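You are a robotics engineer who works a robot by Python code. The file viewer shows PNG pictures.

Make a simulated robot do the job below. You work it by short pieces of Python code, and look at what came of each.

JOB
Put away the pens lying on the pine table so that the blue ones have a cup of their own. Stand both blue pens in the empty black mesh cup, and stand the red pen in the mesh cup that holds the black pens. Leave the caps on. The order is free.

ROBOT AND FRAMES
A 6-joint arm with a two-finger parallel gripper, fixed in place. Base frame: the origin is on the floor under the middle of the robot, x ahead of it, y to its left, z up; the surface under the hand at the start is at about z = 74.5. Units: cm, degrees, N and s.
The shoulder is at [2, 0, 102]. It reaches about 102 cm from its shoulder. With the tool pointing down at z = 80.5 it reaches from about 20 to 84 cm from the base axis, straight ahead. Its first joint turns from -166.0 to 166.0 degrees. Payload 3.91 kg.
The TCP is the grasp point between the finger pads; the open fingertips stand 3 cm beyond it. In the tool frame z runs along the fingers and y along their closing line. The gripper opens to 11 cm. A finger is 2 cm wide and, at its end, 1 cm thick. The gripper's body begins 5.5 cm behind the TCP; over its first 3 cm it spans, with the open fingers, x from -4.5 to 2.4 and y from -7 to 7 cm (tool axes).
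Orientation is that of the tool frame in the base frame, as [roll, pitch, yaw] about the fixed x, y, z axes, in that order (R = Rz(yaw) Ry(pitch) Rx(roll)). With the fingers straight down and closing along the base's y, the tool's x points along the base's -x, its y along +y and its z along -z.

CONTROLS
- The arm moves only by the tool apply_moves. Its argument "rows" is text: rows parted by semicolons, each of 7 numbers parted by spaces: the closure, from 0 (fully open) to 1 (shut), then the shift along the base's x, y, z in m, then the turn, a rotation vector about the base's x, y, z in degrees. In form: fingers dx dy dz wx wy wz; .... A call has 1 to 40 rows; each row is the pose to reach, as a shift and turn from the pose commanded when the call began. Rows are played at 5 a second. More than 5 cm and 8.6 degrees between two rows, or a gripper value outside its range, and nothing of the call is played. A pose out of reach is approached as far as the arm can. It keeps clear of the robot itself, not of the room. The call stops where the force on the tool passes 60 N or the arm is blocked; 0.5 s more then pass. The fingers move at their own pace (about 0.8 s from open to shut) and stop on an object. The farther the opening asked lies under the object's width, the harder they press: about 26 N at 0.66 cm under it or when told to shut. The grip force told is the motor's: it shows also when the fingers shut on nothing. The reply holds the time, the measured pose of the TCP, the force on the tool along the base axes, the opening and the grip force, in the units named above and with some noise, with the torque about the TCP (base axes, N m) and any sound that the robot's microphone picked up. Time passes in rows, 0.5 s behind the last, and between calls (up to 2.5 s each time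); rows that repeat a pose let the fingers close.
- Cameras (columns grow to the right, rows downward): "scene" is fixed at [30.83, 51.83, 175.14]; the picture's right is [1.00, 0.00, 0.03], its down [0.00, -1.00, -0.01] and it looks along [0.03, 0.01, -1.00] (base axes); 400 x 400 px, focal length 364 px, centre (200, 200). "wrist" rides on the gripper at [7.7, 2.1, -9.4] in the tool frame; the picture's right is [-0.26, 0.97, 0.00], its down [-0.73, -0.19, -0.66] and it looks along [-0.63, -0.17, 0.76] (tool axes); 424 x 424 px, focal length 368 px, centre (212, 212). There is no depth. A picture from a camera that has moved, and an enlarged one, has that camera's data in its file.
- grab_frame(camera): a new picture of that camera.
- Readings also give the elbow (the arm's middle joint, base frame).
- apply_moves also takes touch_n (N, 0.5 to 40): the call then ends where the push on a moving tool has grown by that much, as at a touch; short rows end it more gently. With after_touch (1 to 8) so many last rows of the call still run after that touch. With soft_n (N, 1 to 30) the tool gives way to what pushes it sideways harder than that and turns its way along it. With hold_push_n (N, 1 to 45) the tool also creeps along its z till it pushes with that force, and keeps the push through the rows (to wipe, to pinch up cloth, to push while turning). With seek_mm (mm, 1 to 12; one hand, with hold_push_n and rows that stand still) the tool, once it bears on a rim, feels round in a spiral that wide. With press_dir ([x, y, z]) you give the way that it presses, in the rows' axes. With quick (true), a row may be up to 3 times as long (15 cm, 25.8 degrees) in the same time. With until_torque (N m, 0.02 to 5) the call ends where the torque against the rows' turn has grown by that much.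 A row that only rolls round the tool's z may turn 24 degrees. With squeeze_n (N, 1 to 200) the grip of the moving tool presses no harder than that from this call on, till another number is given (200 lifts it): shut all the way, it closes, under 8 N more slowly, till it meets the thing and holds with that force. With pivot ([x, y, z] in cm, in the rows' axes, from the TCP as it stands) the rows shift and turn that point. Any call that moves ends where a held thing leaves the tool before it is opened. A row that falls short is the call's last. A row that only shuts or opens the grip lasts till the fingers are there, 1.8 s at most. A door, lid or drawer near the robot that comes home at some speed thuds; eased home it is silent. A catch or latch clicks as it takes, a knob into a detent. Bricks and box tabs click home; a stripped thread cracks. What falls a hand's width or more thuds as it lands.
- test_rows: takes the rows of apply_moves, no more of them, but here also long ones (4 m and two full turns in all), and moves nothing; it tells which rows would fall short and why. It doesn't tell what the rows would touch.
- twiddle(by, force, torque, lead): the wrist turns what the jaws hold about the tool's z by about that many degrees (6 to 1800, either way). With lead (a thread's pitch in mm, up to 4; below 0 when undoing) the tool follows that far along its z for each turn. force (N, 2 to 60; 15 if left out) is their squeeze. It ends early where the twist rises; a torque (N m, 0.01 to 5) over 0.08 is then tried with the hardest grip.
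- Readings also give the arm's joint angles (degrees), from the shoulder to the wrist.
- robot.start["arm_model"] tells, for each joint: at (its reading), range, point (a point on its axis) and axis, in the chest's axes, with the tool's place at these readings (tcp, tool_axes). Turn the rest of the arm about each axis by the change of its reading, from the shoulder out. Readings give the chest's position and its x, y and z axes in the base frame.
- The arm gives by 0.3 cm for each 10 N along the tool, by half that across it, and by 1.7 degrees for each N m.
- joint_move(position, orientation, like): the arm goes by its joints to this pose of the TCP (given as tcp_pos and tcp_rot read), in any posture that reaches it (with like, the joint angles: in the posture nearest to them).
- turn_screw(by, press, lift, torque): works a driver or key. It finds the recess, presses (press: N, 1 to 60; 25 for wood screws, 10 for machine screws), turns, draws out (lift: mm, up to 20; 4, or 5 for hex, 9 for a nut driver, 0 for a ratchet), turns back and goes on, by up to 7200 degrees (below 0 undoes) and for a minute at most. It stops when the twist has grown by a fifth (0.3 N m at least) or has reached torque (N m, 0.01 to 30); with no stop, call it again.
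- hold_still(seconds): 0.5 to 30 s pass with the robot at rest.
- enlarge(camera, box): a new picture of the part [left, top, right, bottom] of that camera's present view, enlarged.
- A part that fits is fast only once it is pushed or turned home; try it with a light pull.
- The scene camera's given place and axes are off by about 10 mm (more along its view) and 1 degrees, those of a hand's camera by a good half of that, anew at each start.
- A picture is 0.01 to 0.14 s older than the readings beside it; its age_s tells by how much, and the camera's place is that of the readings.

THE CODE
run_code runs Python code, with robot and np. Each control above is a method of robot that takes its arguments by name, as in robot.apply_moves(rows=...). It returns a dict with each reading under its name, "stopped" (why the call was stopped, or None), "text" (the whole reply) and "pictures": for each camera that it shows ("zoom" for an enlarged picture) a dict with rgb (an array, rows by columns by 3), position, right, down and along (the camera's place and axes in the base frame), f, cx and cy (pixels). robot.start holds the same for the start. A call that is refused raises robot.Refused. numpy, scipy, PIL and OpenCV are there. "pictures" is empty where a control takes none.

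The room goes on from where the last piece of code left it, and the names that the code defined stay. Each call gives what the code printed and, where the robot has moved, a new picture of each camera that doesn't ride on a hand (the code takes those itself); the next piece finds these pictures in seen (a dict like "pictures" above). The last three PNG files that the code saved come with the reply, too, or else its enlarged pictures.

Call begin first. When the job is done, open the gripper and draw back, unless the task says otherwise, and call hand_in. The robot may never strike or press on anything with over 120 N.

Request:
begin()

```text
The code runs in /workdir/runs/start0.
t: 0.0
tcp_pos: [5.58, 46.99, 114.02]
tcp_rot: [-180.0, 0.0, -180.0]
contact_force: [-0.8, 0.8, -0.9]
torque: [0.0, 0.0, -0.03]
width: 11.0
gripper_force: 0.0
joint angles: [-85.5, 15.0, 0.0, 83.6, 0.0, 81.4, 85.5]
elbow: [2.56, 8.01, 143.36]
chest position: [0.06, -0.05, 101.98]
chest axes: [[1.0, 0.0, 0.0], [0.0, 1.0, 0.0], [0.0, 0.0, 1.0]]
at 0 s; pictures: scene
```

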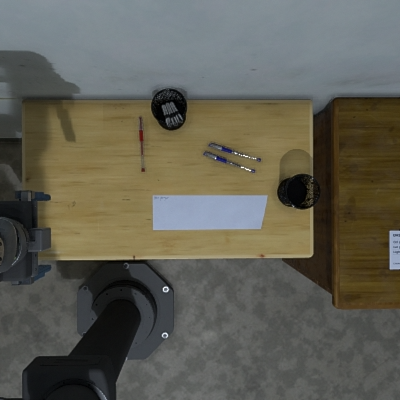

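```python
print(robot.start.keys())
print(robot.start['arm_model'])
from PIL import Image
def save(p,name,scale=1):
    im=Image.fromarray(np.asarray(p['rgb']).astype('uint8'))
    if scale!=1: im=im.resize((int(im.width*scale),int(im.height*scale)),Image.LANCZOS)
    im.save(name)
def info(p): return {k:(np.round(v,4).tolist() if k!='rgb' else np.shape(v)) for k,v in p.items() if not isinstance(v,str)}
r=robot.enlarge(camera='scene',box=[120,70,220,190]); z1=r['pictures']['zoom']; save(z1,'a.png',2); print(info(z1))
r=robot.enlarge(camera='scene',box=[190,110,330,230]); z2=r['pictures']['zoom']; save(z2,'b.png',2); print(info(z2))
r=robot.grab_frame(camera='wrist'); w=r['pictures']['wrist']; save(w,'c.png',2); print(info(w))
print(info(robot.start['pictures']['scene']))
```

```text
dict_keys(['stopped', 'text', 't', 'tcp_pos', 'tcp_rot', 'contact_force', 'torque', 'width', 'gripper_force', 'joint angles', 'elbow', 'chest position', 'chest axes', 'pictures', 'arm_model'])
{'at': [-85.47, 14.99, 0.0, 83.6, 0.0, 81.41, 85.47], 'range': [[-164.0, 164.0], [-84.0, 118.0], [0.0, 0.0], [2.0, 152.0], [-164.0, 164.0], [-115.0, 115.0], [-172.0, 172.0]], 'point': [[2.0, 0.0, -17.0], [2.0, 0.0, 0.0], [2.26, 3.25, 12.17], [2.63, 7.94, 41.35], [3.59, 20.11, 36.47], [5.72, 46.92, 32.41], [5.72, 46.92, 25.41]], 'axis': [[0.0, 0.0, -1.0], [-0.9969, 0.079, 0.0], [0.0, 0.0, 0.0], [-0.9969, 0.079, 0.0], [0.0781, 0.9857, -0.1493], [-0.9969, 0.079, 0.0], [0.0, 0.0001, -1.0]], 'slides': [False, False, False, False, False, False, False], 'tcp': [5.72, 46.92, 11.91], 'tool_axes': [[-1.0, 0.0, 0.0], [0.0, 1.0, 0.0001], [0.0, 0.0001, -1.0]]}
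{'position': [30.83, 51.83, 175.14], 'right': [0.9995, 0.0, 0.0307], 'down': [0.0002, -1.0, -0.0068], 'along': [0.0307, 0.0068, -0.9995], 'f': 1212.5, 'cx': 300.0, 'cy': 433.3, 'age_s': 0.019, 'rgb': (400, 400, 3)}
{'position': [30.83, 51.83, 175.14], 'right': [0.9995, 0.0, 0.0307], 'down': [0.0002, -1.0, -0.0068], 'along': [0.0307, 0.0068, -0.9995], 'f': 1039.3, 'cx': 28.6, 'cy': 285.7, 'age_s': 0.019, 'rgb': (400, 400, 3)}
{'position': [-1.79, 49.05, 123.34], 'right': [0.258, 0.9661, -0.0009], 'down': [0.7305, -0.1944, 0.6547], 'along': [0.6324, -0.1696, -0.7559], 'f': 368.4, 'cx': 212.0, 'cy': 212.0, 'age_s': 0.021, 'rgb': (424, 424, 3)}
{'position': [30.83, 51.83, 175.14], 'right': [0.9995, 0.0, 0.0307], 'down': [0.0002, -1.0, -0.0068], 'along': [0.0307, 0.0068, -0.9995], 'f': 363.8, 'cx': 200.0, 'cy': 200.0, 'age_s': 0.019, 'rgb': (400, 400, 3)}
at 0 s; pictures: a.png, b.png, c.png
```

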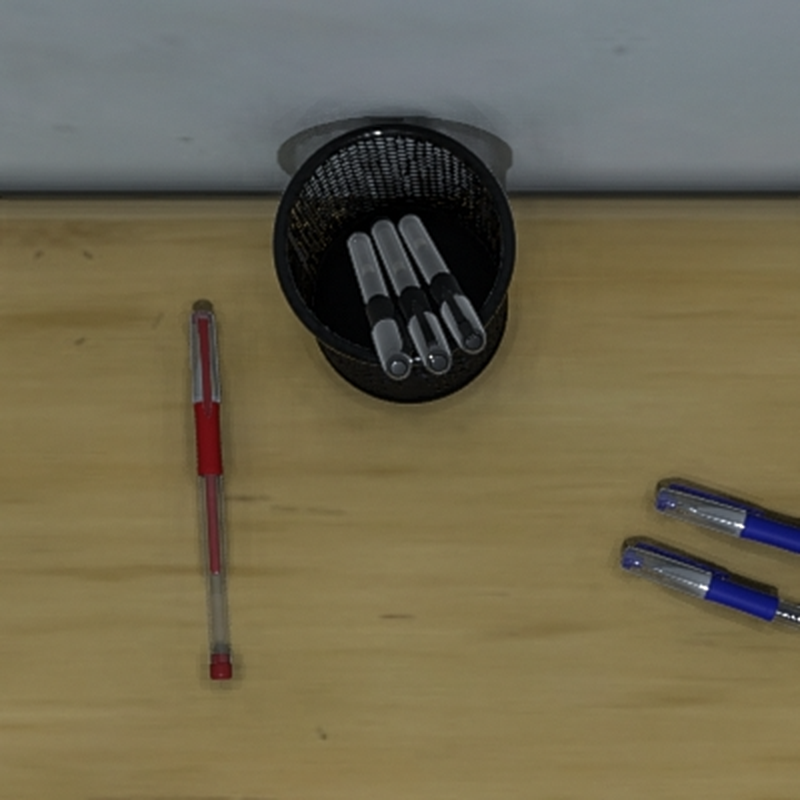

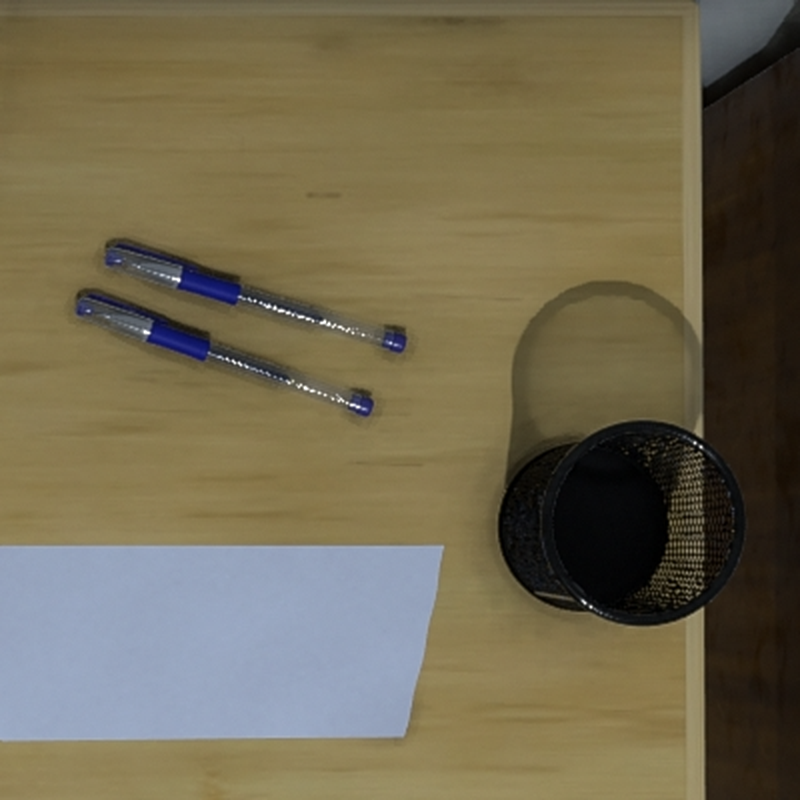

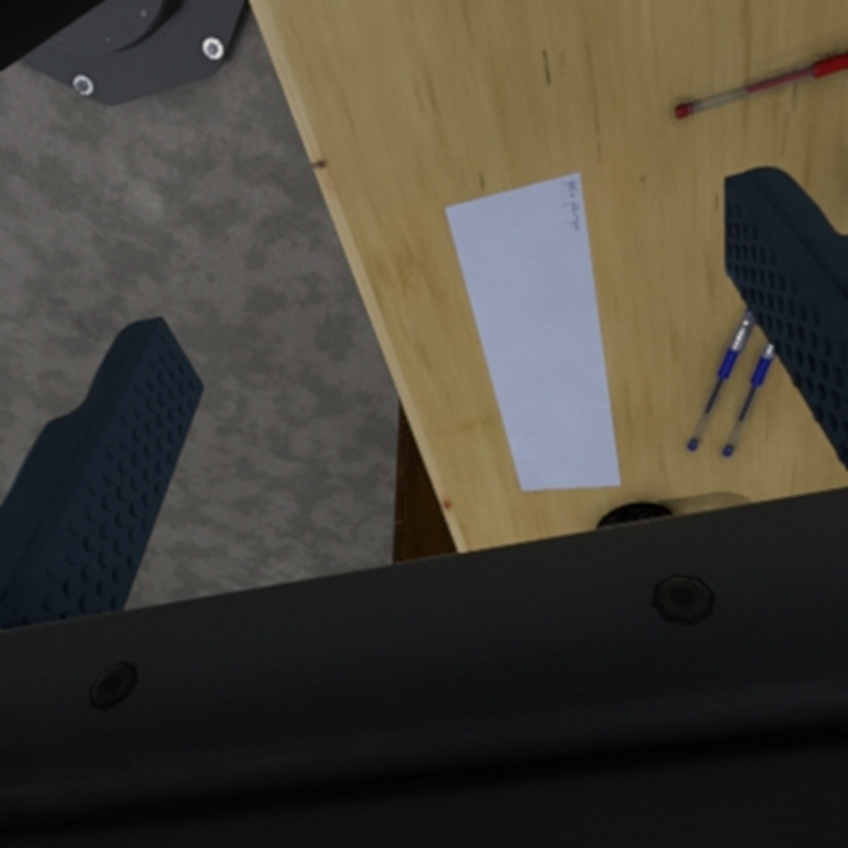

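```python
from scipy.spatial.transform import Rotation as Rot, Slerp
import cv2
np.set_printoptions(precision=2,suppress=True)
def ray(p,u,v):
    d=np.array(p['along'])+np.array(p['right'])*(u-p['cx'])/p['f']+np.array(p['down'])*(v-p['cy'])/p['f']
    return np.array(p['position'],float),d/np.linalg.norm(d)
def onz(p,u,v,z):
    o,d=ray(p,u,v); return o+d*(z-o[2])/d[2]
def proj(p,X):
    d=np.array(X,float)-np.array(p['position']); zc=d@np.array(p['along'])
    return np.array([p['cx']+p['f']*(d@np.array(p['right']))/zc,p['cy']+p['f']*(d@np.array(p['down']))/zc])
for n,p,uv,z in [('red cap',z1,(203,302),75),('red grip a',z1,(207,402),75),('red grip b',z1,(211,475),75),('red tail',z1,(221,680),75),
 ('b1 cap',z2,(105,254),75),('b1 ga',z2,(180,277),75),('b1 gb',z2,(239,294),75),('b1 tail',z2,(406,343),75),
 ('b2 cap',z2,(77,304),75),('b2 ga',z2,(150,330),75),('b2 gb',z2,(208,349),75),('b2 tail',z2,(374,407),75),
 ('cupE rim c',z2,(643,523),84.5),('cupE rim l',z2,(541,523),84.5),('cupE rim r',z2,(745,523),84.5),('cupE base l',z2,(499,523),74.5),
 ('cupB rim c',z1,(395,246),84.5),('cupB rim l',z1,(274,246),84.5),('cupB rim r',z1,(516,246),84.5),('cupB base',z1,(412,403),74.5),('edge',z1,(600,198),74.5),('edgeR',z2,(702,300),74.5)]:
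    print(n,onz(p,uv[0]/2,uv[1]/2,z))
print('wrist: red tail',onz(w,676/2,112/2,75),'b2 tail',onz(w,691/2,450/2,75),'b1 tail',onz(w,726/2,457/2,75))
r=robot.enlarge(camera='scene',box=[0,160,130,290]); save(r['pictures']['zoom'],'a.png',2)
r=robot.enlarge(camera='scene',box=[340,220,400,280]); save(r['pictures']['zoom'],'b.png',2)
r=robot.enlarge(camera='scene',box=[145,185,205,245]); save(r['pictures']['zoom'],'c.png',2)
```

```text
red cap [17.55 75.76 75.  ]
red grip a [17.72 71.63 75.  ]
red grip b [17.89 68.63 75.  ]
red tail [18.31 60.19 75.  ]
b1 cap [36.22 67.84 75.  ]
b1 ga [39.84 66.74 75.  ]
b1 gb [42.7  65.93 75.  ]
b1 tail [50.83 63.59 75.  ]
b2 cap [34.86 65.42 75.  ]
b2 ga [38.39 64.17 75.  ]
b2 gb [41.2  63.26 75.  ]
b2 tail [49.26 60.48 75.  ]
cupE rim c [59.41 54.58 84.5 ]
cupE rim l [54.89 54.58 84.5 ]
cupE rim r [63.95 54.59 84.5 ]
cupE base l [55.48 54.88 74.5 ]
cupB rim c [25.95 75.63 84.5 ]
cupB rim l [21.45 75.6  84.5 ]
cupB rim r [30.47 75.67 84.5 ]
cupB base [26.12 71.74 74.5 ]
edge [33.92 80.33 74.5 ]
edgeR [65.5  65.81 74.5 ]
wrist: red tail [17.45 60.42 75.  ] b2 tail [47.77 60.5  75.  ] b1 tail [49.47 63.53 75.  ]
at 0 s; pictures: a.png, b.png, c.png
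```

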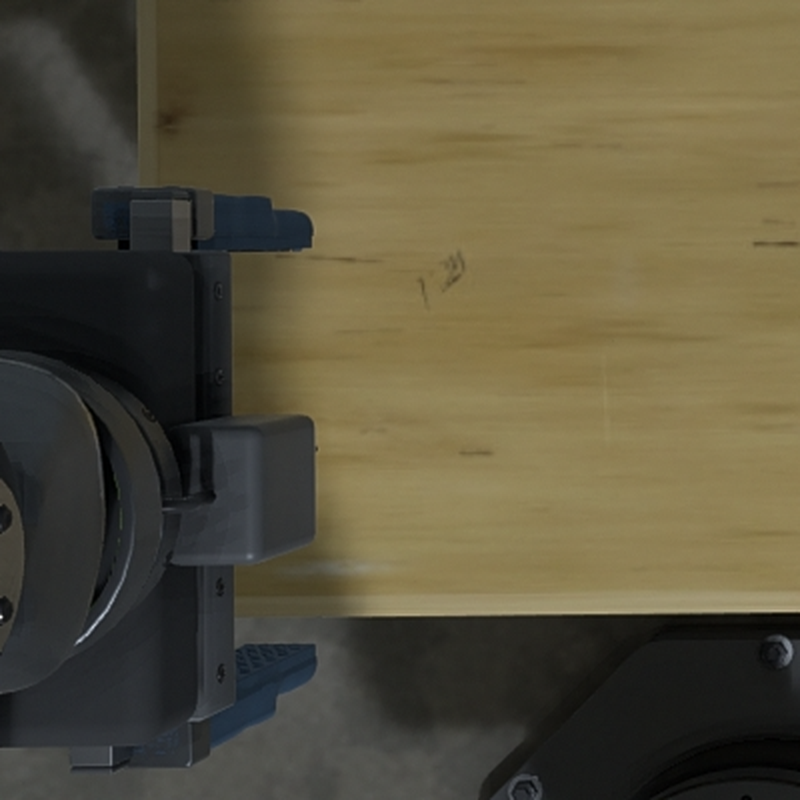

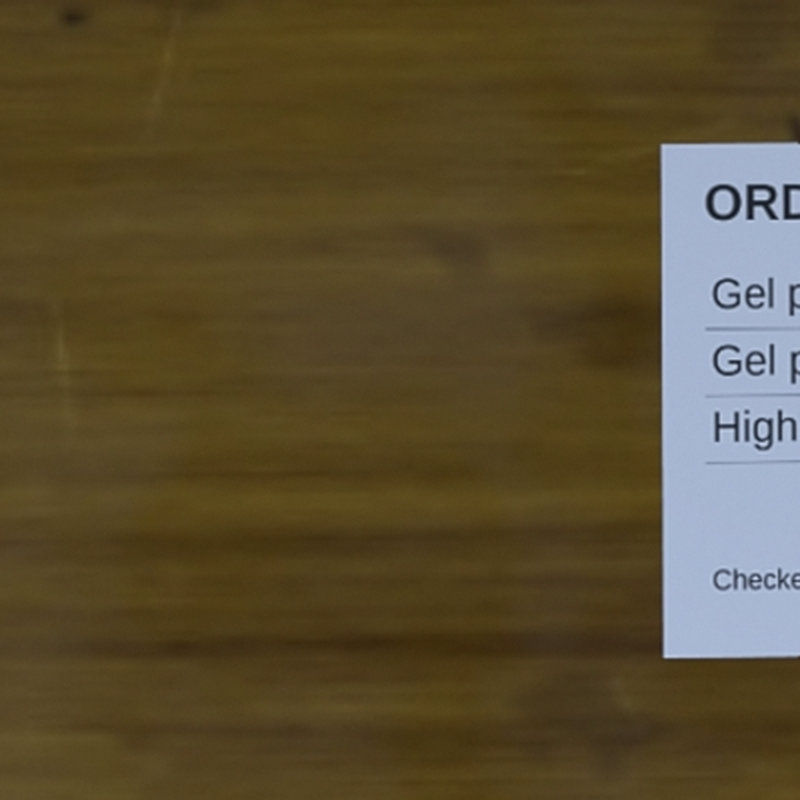

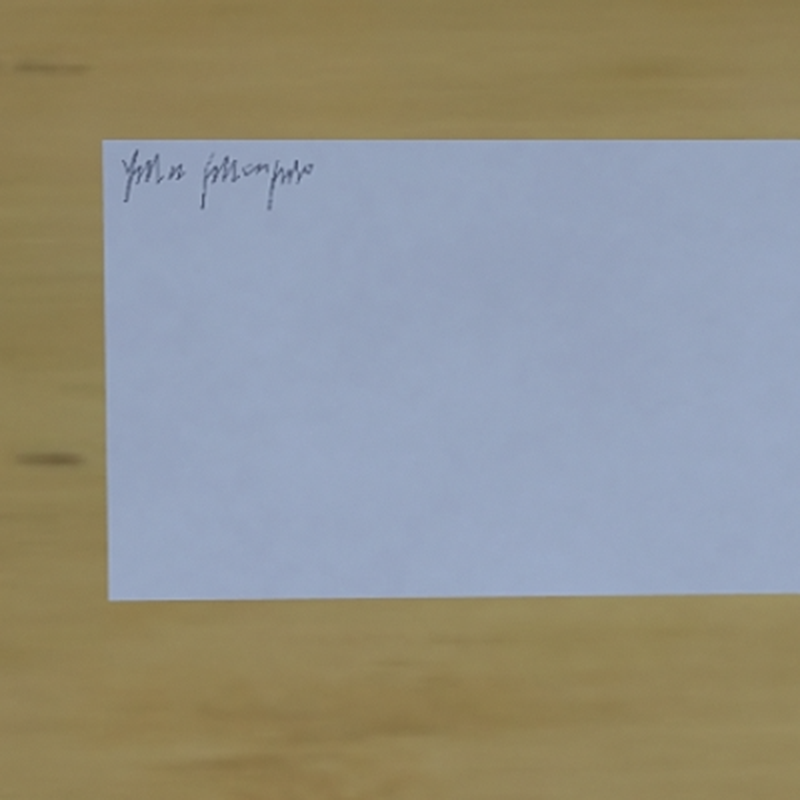

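```python
def Rof(rpy): return Rot.from_euler('xyz',rpy,degrees=True)
S={'p':np.array(robot.start['tcp_pos'],float),'R':Rof(robot.start['tcp_rot']),'g':0.0,'last':robot.start}
def mkrows(wps,g=None,step=3.0,astep=6.0,p0=None,R0=None):
    p0=S['p'] if p0 is None else p0; R0=S['R'] if R0 is None else R0
    g=S['g'] if g is None else g
    rows=[];pa,Ra=p0,R0
    for pb,Rb in wps:
        pb=np.array(pb,float)
        n=max(1,int(np.ceil(max(np.linalg.norm(pb-pa)/step,np.degrees((Rb*Ra.inv()).magnitude())/astep))))
        sl=Slerp([0,1],Rot.concatenate([Ra,Rb]))
        for i in range(1,n+1):
            rows.append((pa+(pb-pa)*i/n,sl(i/n)))
        pa,Ra=pb,Rb
    return rows
def fmt(rows,g,p0,R0):
    return '; '.join('%.4f %.5f %.5f %.5f %.3f %.3f %.3f'%(g,*((p-p0)/100),*(R*R0.inv()).as_rotvec(degrees=True)) for p,R in rows)
def brief(r): print('t',r['t'],'pos',r['tcp_pos'],'rot',r['tcp_rot'],'F',r['contact_force'],'w',r['width'],'gf',r['gripper_force'],'q',r['joint angles'],'stop',r['stopped'], ('| '+[l for l in r['text'].split('\n') if 'sound' in l.lower() or 'heard' in l.lower()][0]) if any('sound' in l.lower() or 'heard' in l.lower() for l in r['text'].split('\n')) else '')
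def go(wps,g=None,step=3.0,astep=6.0,hold=0,**kw):
    if g is not None: S['g']=g
    rows=mkrows(wps,step=step,astep=astep); rows+= [rows[-1]]*hold
    while rows:
        ch,rows=rows[:40],rows[40:]
        r=robot.apply_moves(rows=fmt(ch,S['g'],S['p'],S['R']),**kw); S['last']=r
        err=np.linalg.norm(np.array(r['tcp_pos'])-ch[-1][0])
        if r['stopped'] or err>0.8:
            S['p']=np.array(r['tcp_pos'],float);S['R']=Rof(r['tcp_rot']); print('STOP/short',err); print(r['text']); return r
        S['p'],S['R']=ch[-1]
    brief(r); return r
def test(wps):
    rows=[(np.array(p,float),R) for p,R in wps]
    print(robot.test_rows(rows=fmt(rows,S['g'],S['p'],S['R']))['text'])
def Rtool(az,tilt):
    # az: heading (deg) of -x_tool when upright (the way the camera looks); tilt>0: fingers swing toward that heading (camera side goes down)
    return Rot.from_euler('z',az,degrees=True)*Rot.from_euler('y',-tilt,degrees=True)*Rof([180,0,180])
print(Rtool(0,30).as_matrix())
am=robot.start['arm_model']; ch0=np.array(robot.start['chest position'])
def fk(q):
    R=Rot.identity();t=np.zeros(3);pts=[]
    for i in range(7):
        P=np.array(am['point'][i]); pts.append(R.apply(P)+t+[0,0,102])
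        ax=np.array(am['axis'][i])
        if np.linalg.norm(ax)<.5: continue
        Ri=Rot.from_rotvec(ax/np.linalg.norm(ax)*np.radians(q[i]-am['at'][i]))
        t=R.apply(P-Ri.apply(P))+t; R=R*Ri
    return R.apply(am['tcp'])+t+[0,0,102], R*Rot.from_matrix(np.array(am['tool_axes']).T), np.array(pts)
from scipy.optimize import least_squares
def ik(p,R,q0=None):
    q0=np.array(S['last']['joint angles'] if q0 is None else q0,float); idx=[0,1,3,4,5,6]
    def f(x):
        q=q0.copy();q[idx]=x;a,b,_=fk(q); return np.r_[a-p,(b*R.inv()).as_rotvec()*30]
    s=least_squares(f,q0[idx]);q=q0.copy();q[idx]=s.x
    ok=all(am['range'][i][0]<=q[i]<=am['range'][i][1] for i in idx) and s.cost<1e-3
    return q,ok
def wrist(name=None,scale=2):
    p=robot.grab_frame(camera='wrist')['pictures']['wrist']
    if name: save(p,name,scale)
    return p
def zoom(cam,box,name=None,scale=2):
    p=robot.enlarge(camera=cam,box=[int(b) for b in box])['pictures']['zoom']
    if name: save(p,name,scale)
    return p
test([([30,58,100],Rtool(30,-10))])
go([([30,58,100],Rtool(30,-10))])
W1=wrist('a.png')
```

```text
[[-0.87  0.    0.5 ]
 [ 0.    1.    0.  ]
 [-0.5   0.   -0.87]]
every row is in reach
t 2.7 pos [30.19, 58.0, 99.63] rot [179.6, -10.2, -149.9] F [-0.3, -0.2, -0.7] w 11.0 gf 0.0 q [-62.3, 48.1, 0.0, 55.5, 5.7, 85.0, 31.2] stop None
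at 3 s; pictures: scene, a.png
```

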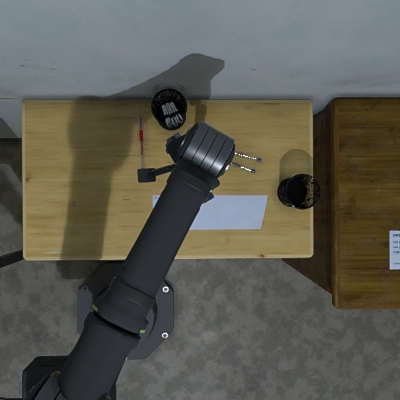

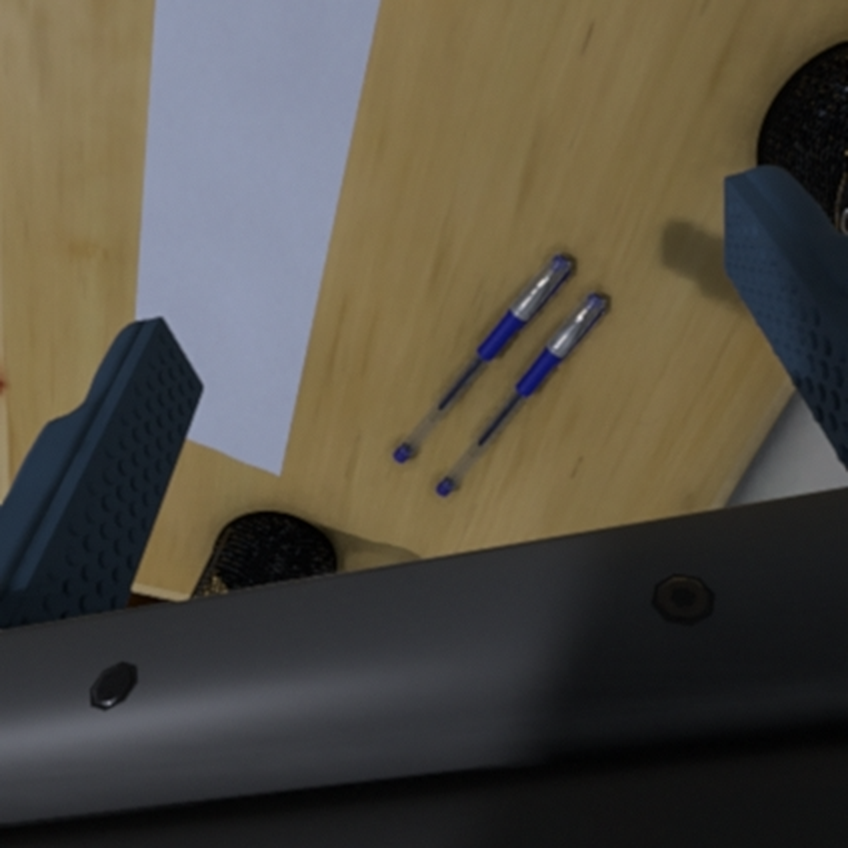

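```python
go([([38,60,92],Rtool(-20,-20))],hold=3); W2=wrist('a.png')
go([([42,60,95],Rtool(80,-20))],hold=3); W3=wrist('b.png')
go([([40,60,97],Rtool(160,-15))],hold=3); W4=wrist('c.png')
```

```text
t 5.2 pos [38.1, 59.88, 91.97] rot [179.9, -20.0, 159.9] F [0.1, 0.0, -0.2] w 11.0 gf 0.0 q [-53.4, 58.9, 0.0, 48.8, 19.5, 78.6, 68.6] stop None 
t 9.3 pos [42.15, 59.97, 94.86] rot [-180.0, -20.0, -100.0] F [-0.3, -0.5, 0.7] w 11.0 gf 0.1 q [-58.3, 70.9, 0.0, 21.2, -7.6, 106.3, -22.7] stop None 
t 12.8 pos [40.17, 59.95, 96.88] rot [179.8, -15.0, -20.2] F [0.4, -0.2, -0.5] w 11.0 gf 0.1 q [-61.8, 53.6, 0.0, 50.5, -15.5, 74.5, -94.0] stop None
at 13 s; pictures: scene, a.png, b.png, c.png
```

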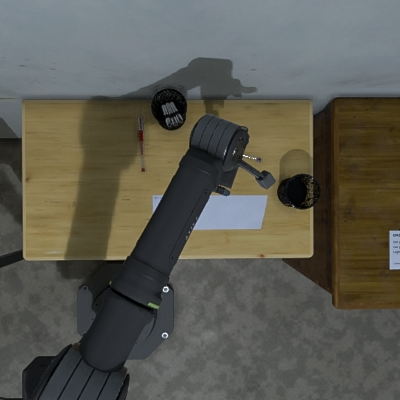

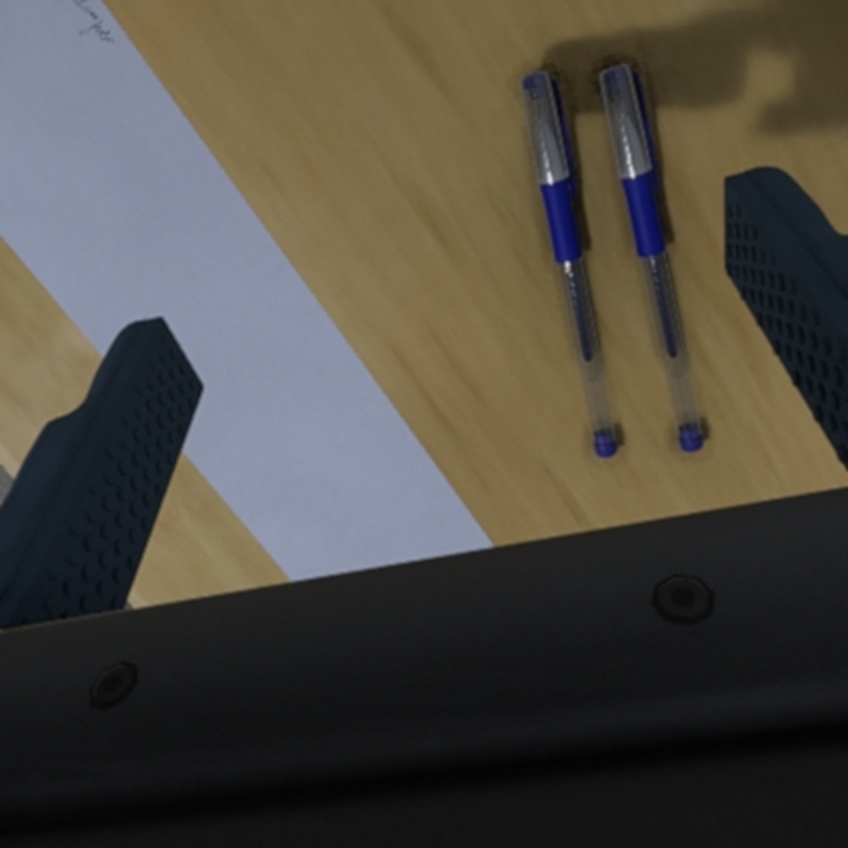

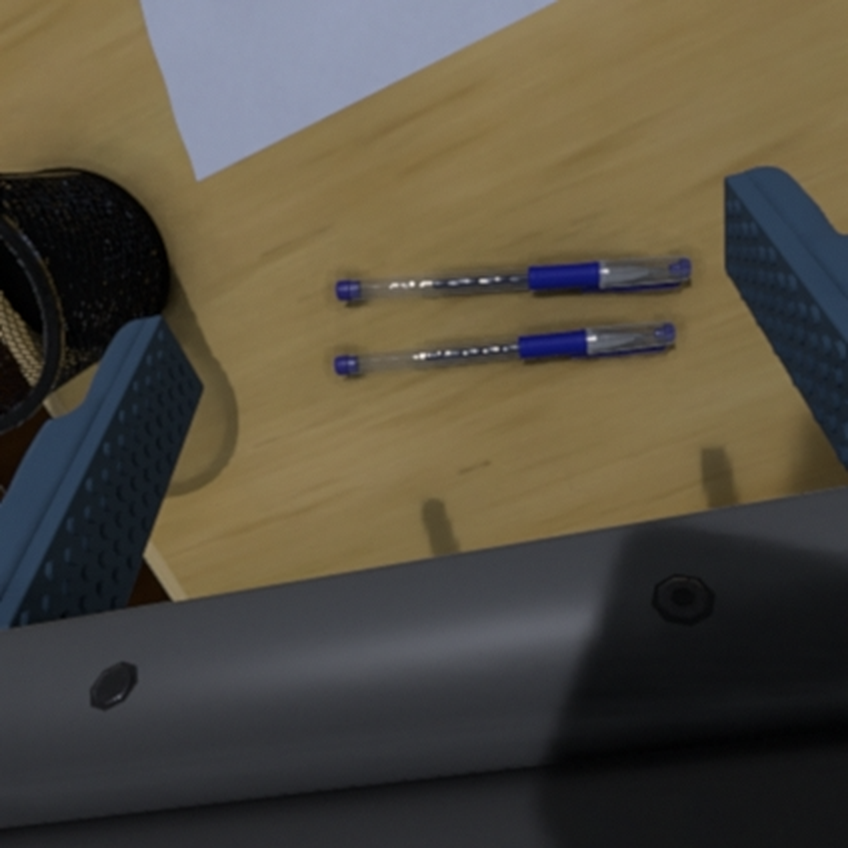

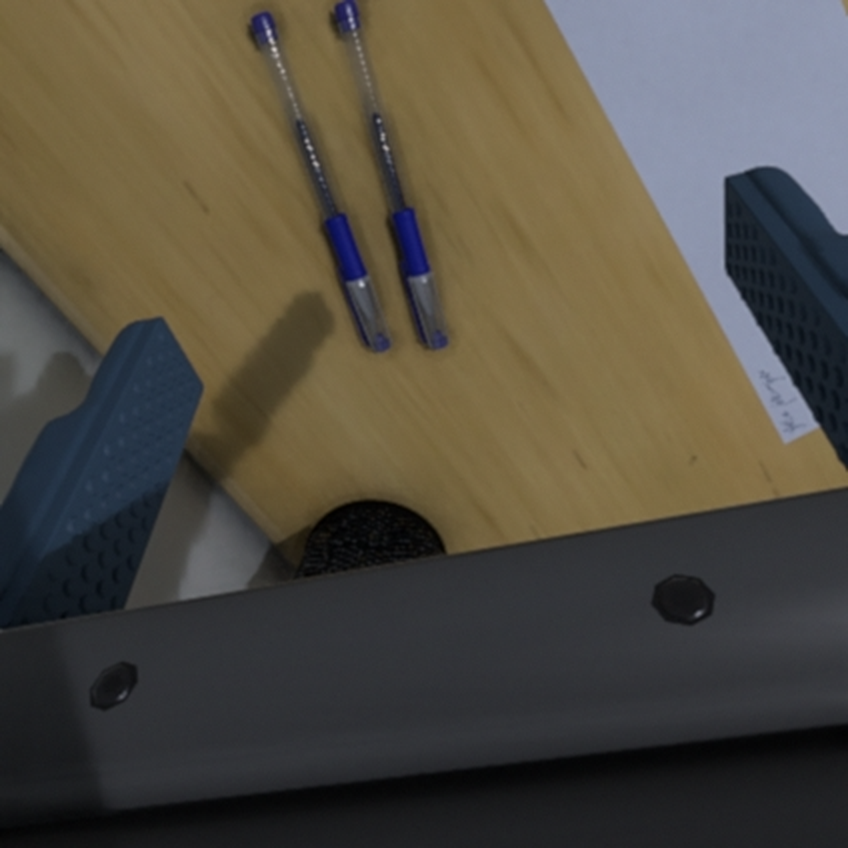

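```python
go([([22,66,100],Rtool(100,-5))],hold=3); W5=wrist('a.png')
go([([16,66,97],Rtool(30,-10))],hold=3); W6=wrist('b.png')
go([([35,58,100],Rtool(20,-10)),([53,54,98],Rtool(10,-10))],hold=3); W7=wrist('c.png')
```

```text
t 15.7 pos [22.3, 65.99, 100.12] rot [179.9, -5.0, -79.9] F [0.7, -0.9, 0.2] w 11.0 gf 0.0 q [-73.6, 52.7, 0.0, 46.5, -2.2, 85.4, -26.2] stop None 
t 18.8 pos [16.13, 65.87, 96.92] rot [-180.0, -9.8, -150.1] F [-0.4, 0.0, 0.0] w 11.0 gf 0.1 q [-75.7, 52.8, 0.0, 51.2, 7.2, 82.9, 44.6] stop None 
t 22.3 pos [53.11, 53.91, 97.78] rot [-180.0, -10.3, -170.0] F [0.2, 0.2, -0.1] w 11.0 gf 0.1 q [-44.9, 66.3, 0.0, 24.6, 6.0, 97.5, 35.2] stop None
at 22 s; pictures: scene, a.png, b.png, c.png
```

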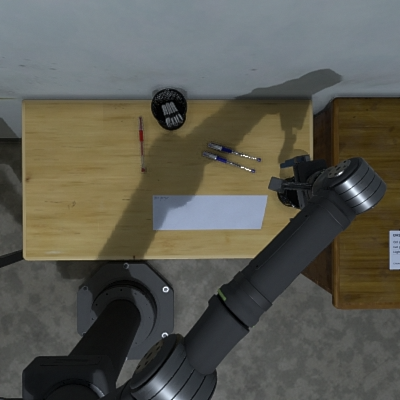

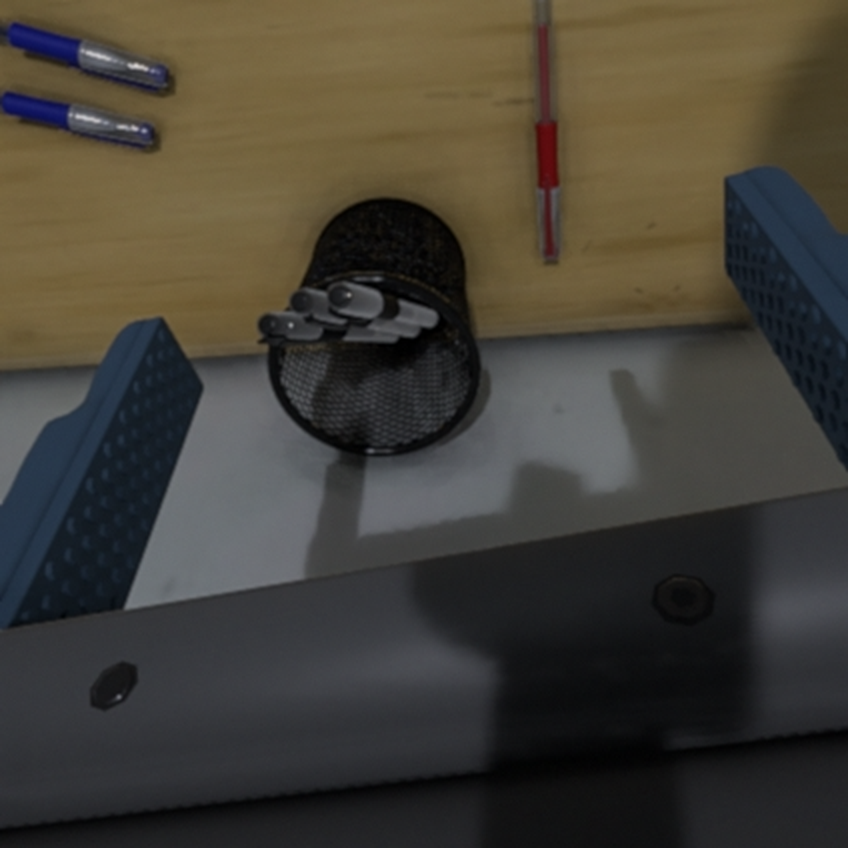

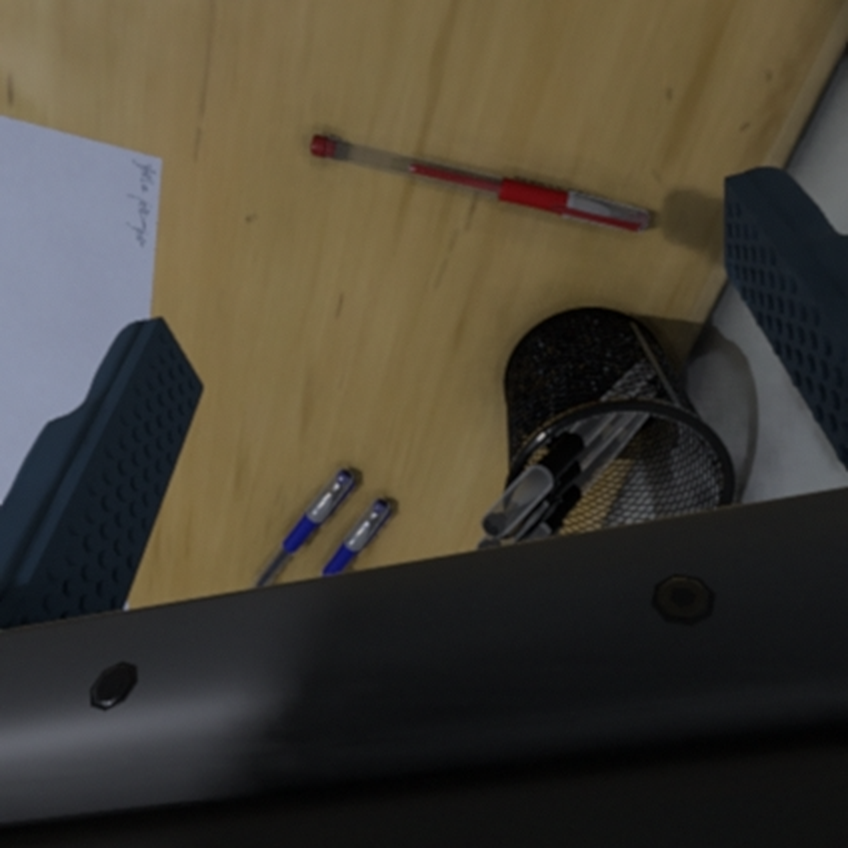

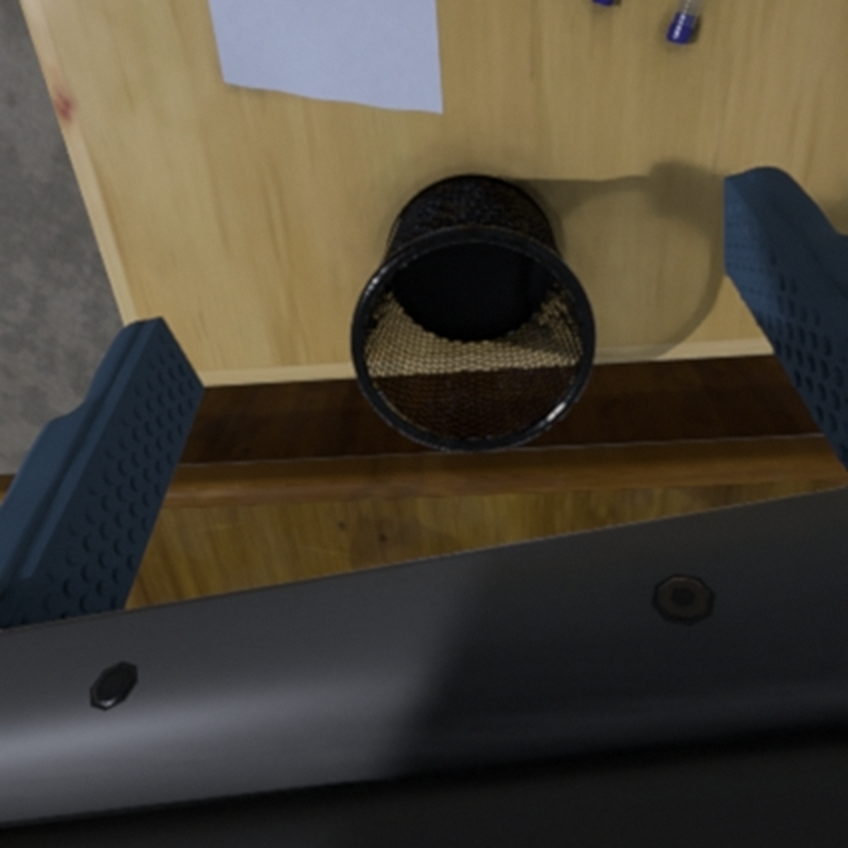

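```python
SC=robot.start['pictures']['scene']
views={'w0':w,'W1':W1,'W2':W2,'W3':W3,'W4':W4,'W5':W5,'W6':W6,'W7':W7,'z1':z1,'z2':z2}
obs=[('w0','rt',683,111),('w0','b2t',693,444),('w0','b1t',728,451),('w0','pA',580,173),('w0','pB',620,486),('w0','pC',522,491),
('W1','b2t',402,454),('W1','b1t',445,487),('W1','b2g',501,336),('W1','b1g',538,373),('W1','pB',280,475),
('W2','b2t',605,444),('W2','b1t',690,438),('W2','b2g',561,222),('W2','b1g',645,217),
('W3','b2t',348,291),('W3','b1t',347,365),('W3','b2g',564,277),('W3','b1g',553,345),('W3','pB',198,181),
('W4','b2t',346,16),('W4','b1t',263,27),('W4','b2g',410,243),('W4','b1g',346,248),('W4','pA',784,443),
('W5','b2g',44,44),('W5','b1g',35,110),('W5','rg',547,155),
('W6','rt',322,147),('W6','rg',533,196),('W6','pA',162,158),('W6','b2g',300,534),('W6','b1g',341,560),
('W7','b1t',682,29),('W7','pB',442,113),('W7','pC',224,82),
('z1','rt',221,667),('z1','rg',209,438),('z2','b1t',395,340),('z2','b2t',361,404),('z2','b1g',209,286),('z2','b2g',179,339),('z2','pB',444,546),('z2','pC',405,737)]
names=sorted({o[1] for o in obs})
def corr(p,c):
    M=np.array([p['right'],p['down'],p['along']],float).T
    M2=M@Rot.from_rotvec(np.radians(c[:3])).as_matrix()
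    q=dict(p); q['position']=np.array(p['position'])+M@c[3:6]; q['right'],q['down'],q['along']=M2.T; return q
X0=np.array([onz(views[o[0]],o[2]/2,o[3]/2,75) for n in names for o in [[o for o in obs if o[1]==n][0]]])
def res(x):
    cw,cs,X=x[:6],x[6:12],x[12:].reshape(-1,3); out=[]
    for v,n,a,b in obs:
        p=corr(views[v],cs if v[0]=='z' else cw); out+=list((proj(p,X[names.index(n)])-[a/2,b/2])/1.0)
    out+=list(cw[:3]/0.6)+list(cw[3:]/0.5)+list(cs[:3]/1)+list(cs[3:]/1.2)
    zs=np.array([X[i,2]-(0 if n[0]=='p' else 0.55) for i,n in enumerate(names)]); out+=list((zs-zs.mean())/0.05)
    return np.array(out)
s=least_squares(res,np.r_[np.zeros(12),X0.ravel()]); CW,CS=s.x[:6],s.x[6:12]; PX=dict(zip(names,s.x[12:].reshape(-1,3)))
print(CW,CS,np.sqrt(np.mean(s.fun[:2*len(obs)]**2))); print(PX)
cwf=lambda p:corr(p,CW); csf=lambda p:corr(p,CS)
def fitcirc(pts,c0):
    def f(x): return [np.linalg.norm(onz(p,u/2,v/2,x[2])[:2]-x[:2])-x[3] for p,u,v in pts]
    s=least_squares(f,c0); return s.x,np.abs(s.fun).max()
a,b=cwf(W7),csf(z2)
print('cupE',fitcirc([(a,351,335),(a,596,340),(a,472,226),(a,472,452),(b,541,523),(b,745,523),(b,643,421),(b,643,625)],[59,54,84,4.5]))
a,b,c=cwf(W5),csf(z1),cwf(W6)
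print('cupB',fitcirc([(a,267,362),(a,481,365),(a,375,456),(a,375,273),(b,274,246),(b,516,246),(b,395,123),(c,735,485),(c,625,400)],[25,75,84,4.5]))
def tri(L):
    A=np.zeros((3,3));B=np.zeros(3)
    for p,u,v in L:
        o,d=ray(p,u/2,v/2);M=np.eye(3)-np.outer(d,d);A+=M;B+=M@o
    return np.linalg.solve(A,B)
print('black tops',tri([(a,342,296),(b,398,366),(c,494,524)]),tri([(a,302,301),(b,436,361)]),tri([(a,270,324),(b,473,341)]))
for n,p,u,v in [('rcap',b,203,312),('rcap',a,550,262),('rcap',c,650,219),('rend',c,311,145),('b2cap',cwf(W3),691,270),('b2end',cwf(W3),336,291),('b1cap',cwf(W3),676,335),('b1end',cwf(W3),335,365),('b2ga',cwf(W3),600,275),('b2gb',cwf(W3),528,279)]: print(n,onz(p,u/2,v/2,PX['rg'][2]))
print('wall',onz(a,100,365/2/1,74.5),onz(a,300,330/2,74.5),onz(b,300,96,74.5))
```

```text
[-0.37 -0.34  0.32 -0.16  0.58 -0.56] [-0.03 -0.38  0.52  0.26  0.24  0.06] 0.4719652674027847
{'b1g': array([40.96, 65.86, 75.55]), 'b1t': array([49.83, 63.16, 75.53]), 'b2g': array([39.46, 63.26, 75.56]), 'b2t': array([48.19, 60.12, 75.53]), 'pA': array([20.57, 53.63, 74.98]), 'pB': array([52.24, 53.35, 74.98]), 'pC': array([50.25, 44.07, 75.  ]), 'rg': array([17.61, 69.93, 75.54]), 'rt': array([18.05, 60.52, 75.54])}
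cupE (array([58.86, 54.14, 85.08,  4.47]), np.float64(0.12482282716734794))
cupB (array([25.82, 75.44, 84.96,  4.49]), np.float64(0.06136224800978329))
black tops [26.04 70.27 88.05] [27.43 70.37 88.05] [28.74 71.1  88.13]
rcap [17.43 75.07 75.54]
rcap [17.4  75.41 75.54]
rcap [17.19 75.21 75.54]
rend [18.07 60.06 75.54]
b2cap [34.58 65.08 75.54]
b2end [48.71 59.94 75.54]
b1cap [35.97 67.5  75.54]
b1end [50.3  62.95 75.54]
b2ga [38.05 63.8  75.54]
b2gb [40.87 62.76 75.54]
wall [37.65 80.71 74.5 ] [14.46 80.21 74.5 ] [33.77 80.26 74.5 ]
at 22 s; pictures: none, as the robot has not moved
```

```python
def grasp_pose(cap,end,s,th,h):
    cap,end=np.array(cap,float),np.array(end,float)
    a=(cap-end)[:2]; a/=np.linalg.norm(a); az=np.degrees(np.arctan2(a[1],a[0]))
    R=Rtool(az,-th); tip=np.r_[cap[:2]-a*s,h]
    return tip-R.apply([0,0,3.0]),R,az
pg,Rg,az=grasp_pose([34.58,65.08],[48.71,59.94],5.35,10,75.5); print(pg,az,ik(pg,Rg,[-60,60,0,50,0,70,-95]))
go([([42,60,98],Rtool(85,-5)),(pg+[0,0,14],Rg)],g=0.81)
go([(pg+[0,0,4],Rg)],hold=3,step=2)
A=cwf(wrist('a.png'))
def toolpt(v,r=None):
    r=r or S['last']; return np.array(r['tcp_pos'])+Rof(r['tcp_rot']).apply(v)
wd=S['last']['width']/2
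for v in [(1,wd,3),(-1,wd,3),(1,-wd,3),(-1,-wd,3)]: print(v,proj(A,toolpt(v))*2)
print('b2g',proj(A,PX['b2g'])*2,'b1g',proj(A,PX['b1g'])*2)
zoom('scene',[150,90,270,210],'b.png')
None
```

```text
[39.12 63.43 78.45] 160.01038222413487 (array([-62.42,  70.06,   0.  ,  46.4 , -11.17,  62.67, -92.53]), np.True_)
t 28.0 pos [39.3, 63.34, 92.35] rot [180.0, -9.9, -20.0] F [-0.3, -1.3, 0.0] w 2.08 gf 0.1 q [-62.3, 60.3, 0.0, 44.2, -10.2, 74.5, -95.1] stop None 
t 29.6 pos [39.28, 63.39, 82.33] rot [180.0, -9.9, -20.1] F [0.3, -0.1, 0.1] w 2.08 gf 0.0 q [-62.2, 67.0, 0.0, 46.3, -10.8, 65.7, -93.3] stop None 
(1, 1.04, 3) [480.21 236.11]
(-1, 1.04, 3) [500.4  318.81]
(1, -1.04, 3) [379.58 261.16]
(-1, -1.04, 3) [407.24 340.01]
b2g [450.85 245.16] b1g [334.87 253.95]
at 30 s; pictures: scene, a.png, b.png
```

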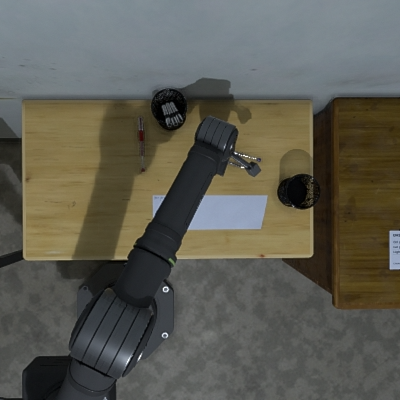

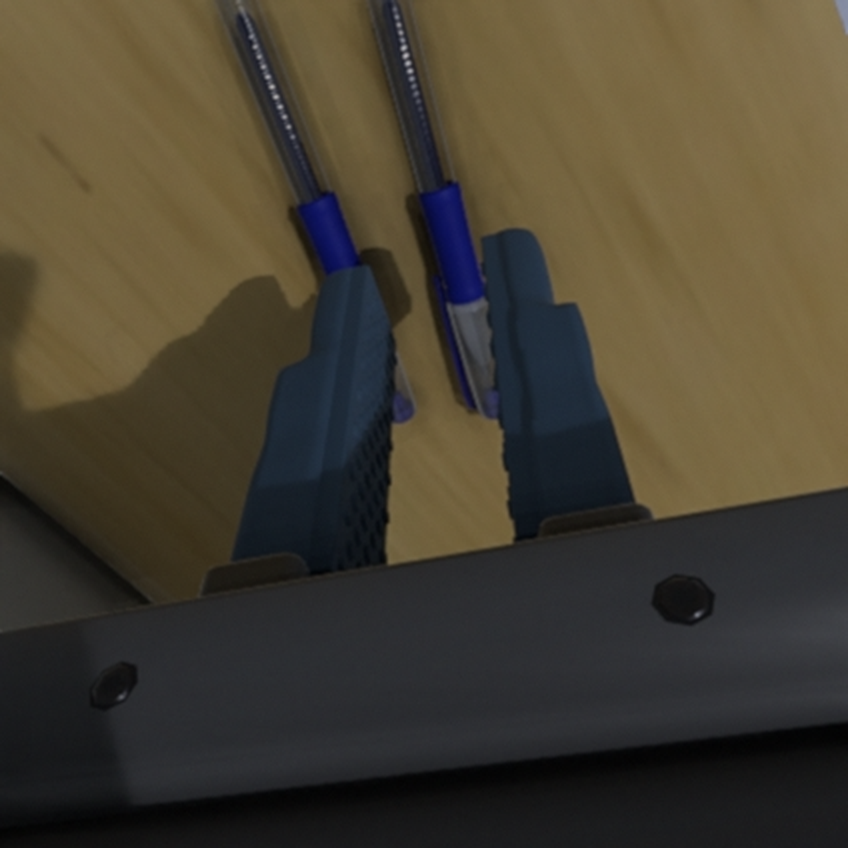

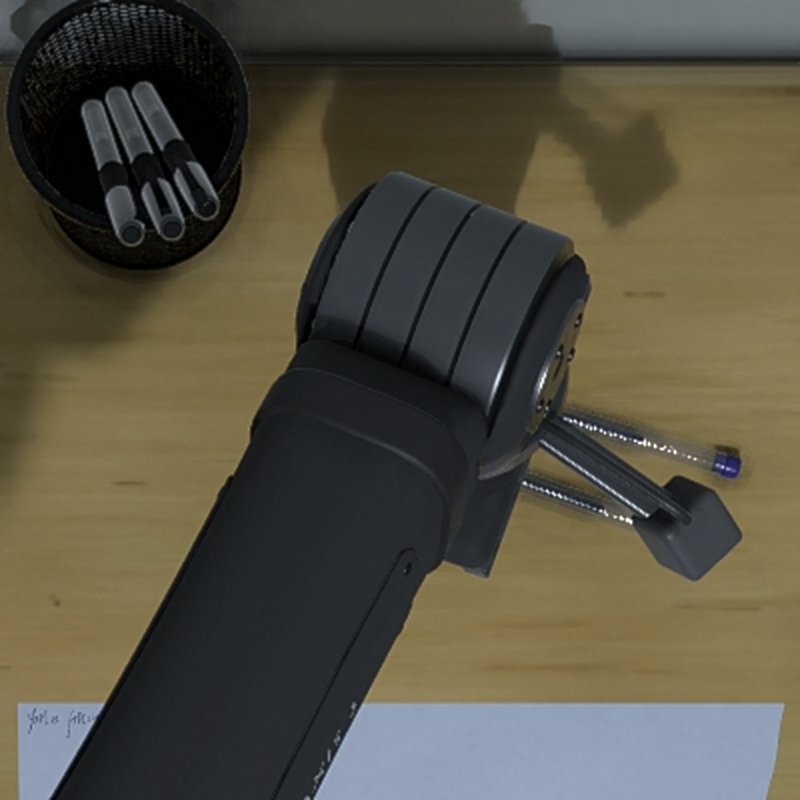

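```python
go([(pg+[0,0,0.8],Rg)],step=1.0,hold=2,touch_n=4)
A=cwf(wrist('a.png'))
r=go([(pg+[0,0,-1.2],Rg)],step=0.15,touch_n=3)
print(toolpt([0,0,3]),toolpt([-1,0,3]))
A=cwf(wrist('b.png'))
```

```text
t 31.4 pos [39.36, 63.43, 79.1] rot [180.0, -9.9, -20.1] F [0.9, 0.6, -0.4] w 2.08 gf 0.0 q [-62.3, 69.6, 0.0, 46.3, -11.0, 63.2, -92.8] stop None 
STOP/short 0.4069473528392722
t: 34.7
tcp_pos: [39.29, 63.38, 77.62]
tcp_rot: [180.0, -9.9, -20.1]
contact_force: [-0.1, 0.3, -0.6]
torque: [0.03, -0.02, 0.02]
width: 2.08
gripper_force: 0.1
joint angles: [-62.3, 70.7, 0.0, 46.4, -11.1, 62.0, -92.5]
elbow: [20.0, 34.43, 118.7]
joints allow a turn about the tool's z of: [260.0, -80.0]
chest position: [0.06, -0.05, 101.98]
chest axes: [[1.0, 0.0, 0.0], [0.0, 1.0, 0.0], [0.0, 0.0, 1.0]]
stopped in row 14: the force on the tool changed by as much as was asked; the commanded pose now lies on the row's line, as far along as the tool got
[39.77 63.2  74.66] [38.85 63.54 74.49]
at 35 s; pictures: scene, a.png, b.png
```

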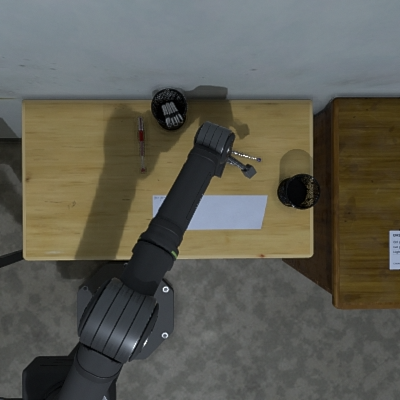

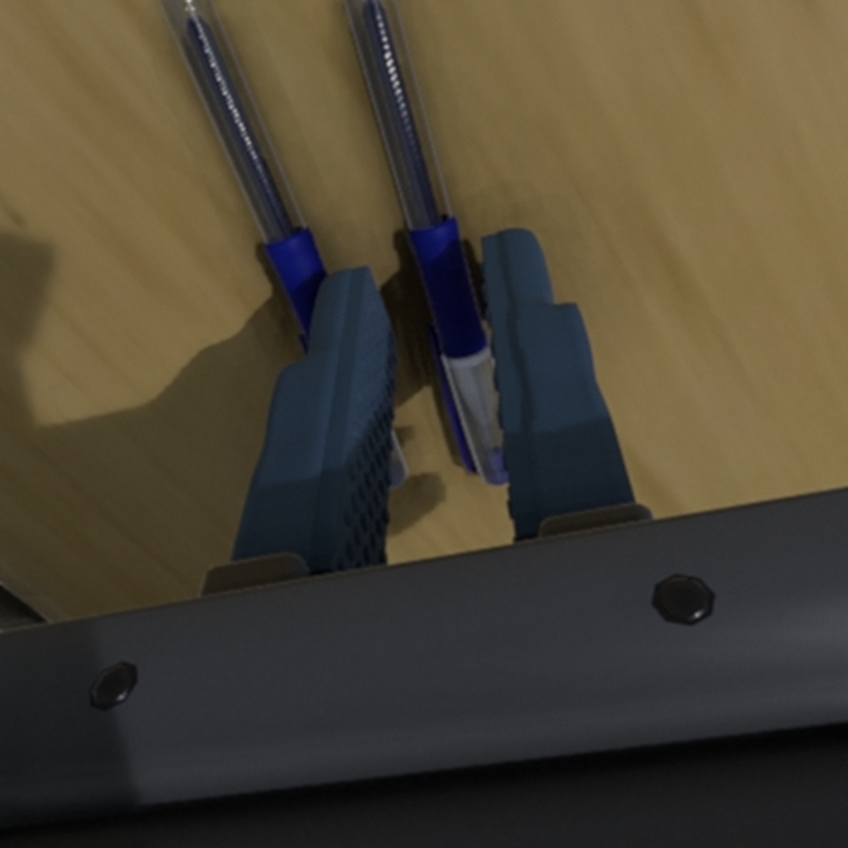

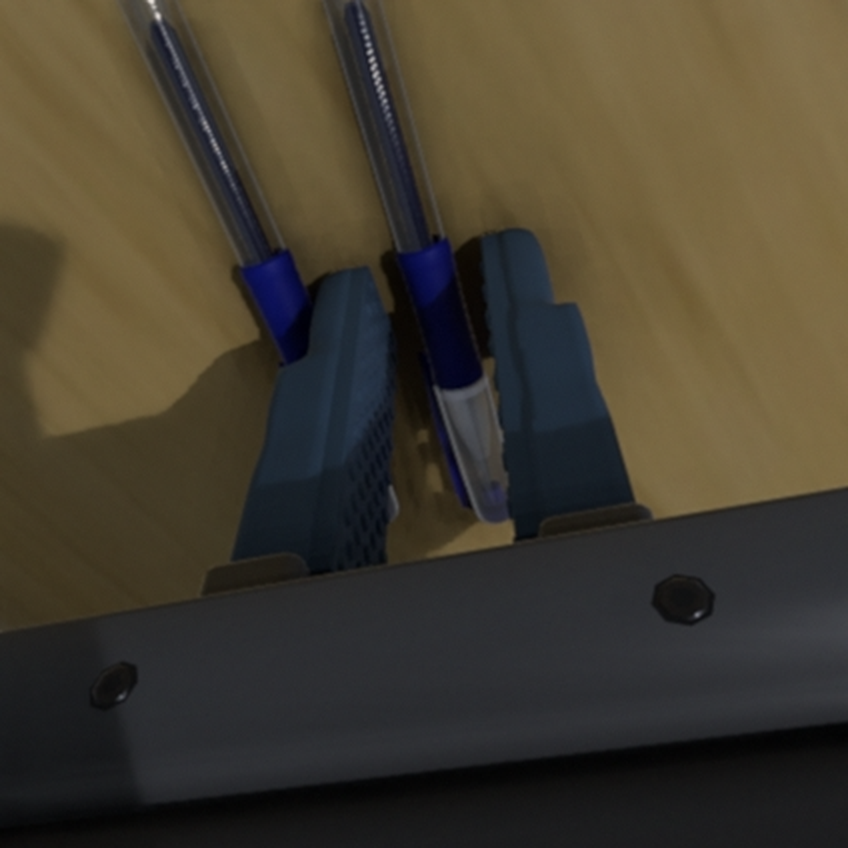

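```python
p=S['p']+np.array([-0.25,0.09,0.08])
go([(p,Rg)],hold=2)
r=go([(p,Rg)],g=1.0,hold=6,squeeze_n=15)
G2=dict(r); A=cwf(wrist('a.png'))
go([(p+[0,0,2],Rg)],step=0.5)
go([(p+[1,-2,8],Rg)],step=1.5,hold=2)
A=cwf(wrist('b.png'))
```

```text
t 35.3 pos [38.98, 63.3, 77.76] rot [180.0, -9.9, -20.1] F [0.3, 1.1, -0.5] w 2.08 gf 0.0 q [-62.5, 70.6, 0.0, 46.5, -11.1, 62.1, -92.3] stop None 
t 41.7 pos [38.98, 63.3, 77.76] rot [180.0, -9.9, -20.1] F [-0.1, 0.9, -0.4] w 1.12 gf 15.5 q [-62.5, 70.6, 0.0, 46.5, -11.2, 62.1, -92.3] stop None 
t 43.3 pos [38.96, 63.47, 79.8] rot [180.0, -9.9, -20.1] F [-0.3, -0.1, -0.3] w 1.12 gf 15.3 q [-62.5, 69.0, 0.0, 46.5, -11.0, 63.6, -92.6] stop None 
t 44.8 pos [39.88, 61.52, 85.66] rot [180.0, -9.9, -20.1] F [0.1, 0.5, -0.7] w 1.12 gf 14.9 q [-61.1, 62.4, 0.0, 50.3, -10.7, 66.1, -94.6] stop None
at 45 s; pictures: scene, a.png, b.png
```

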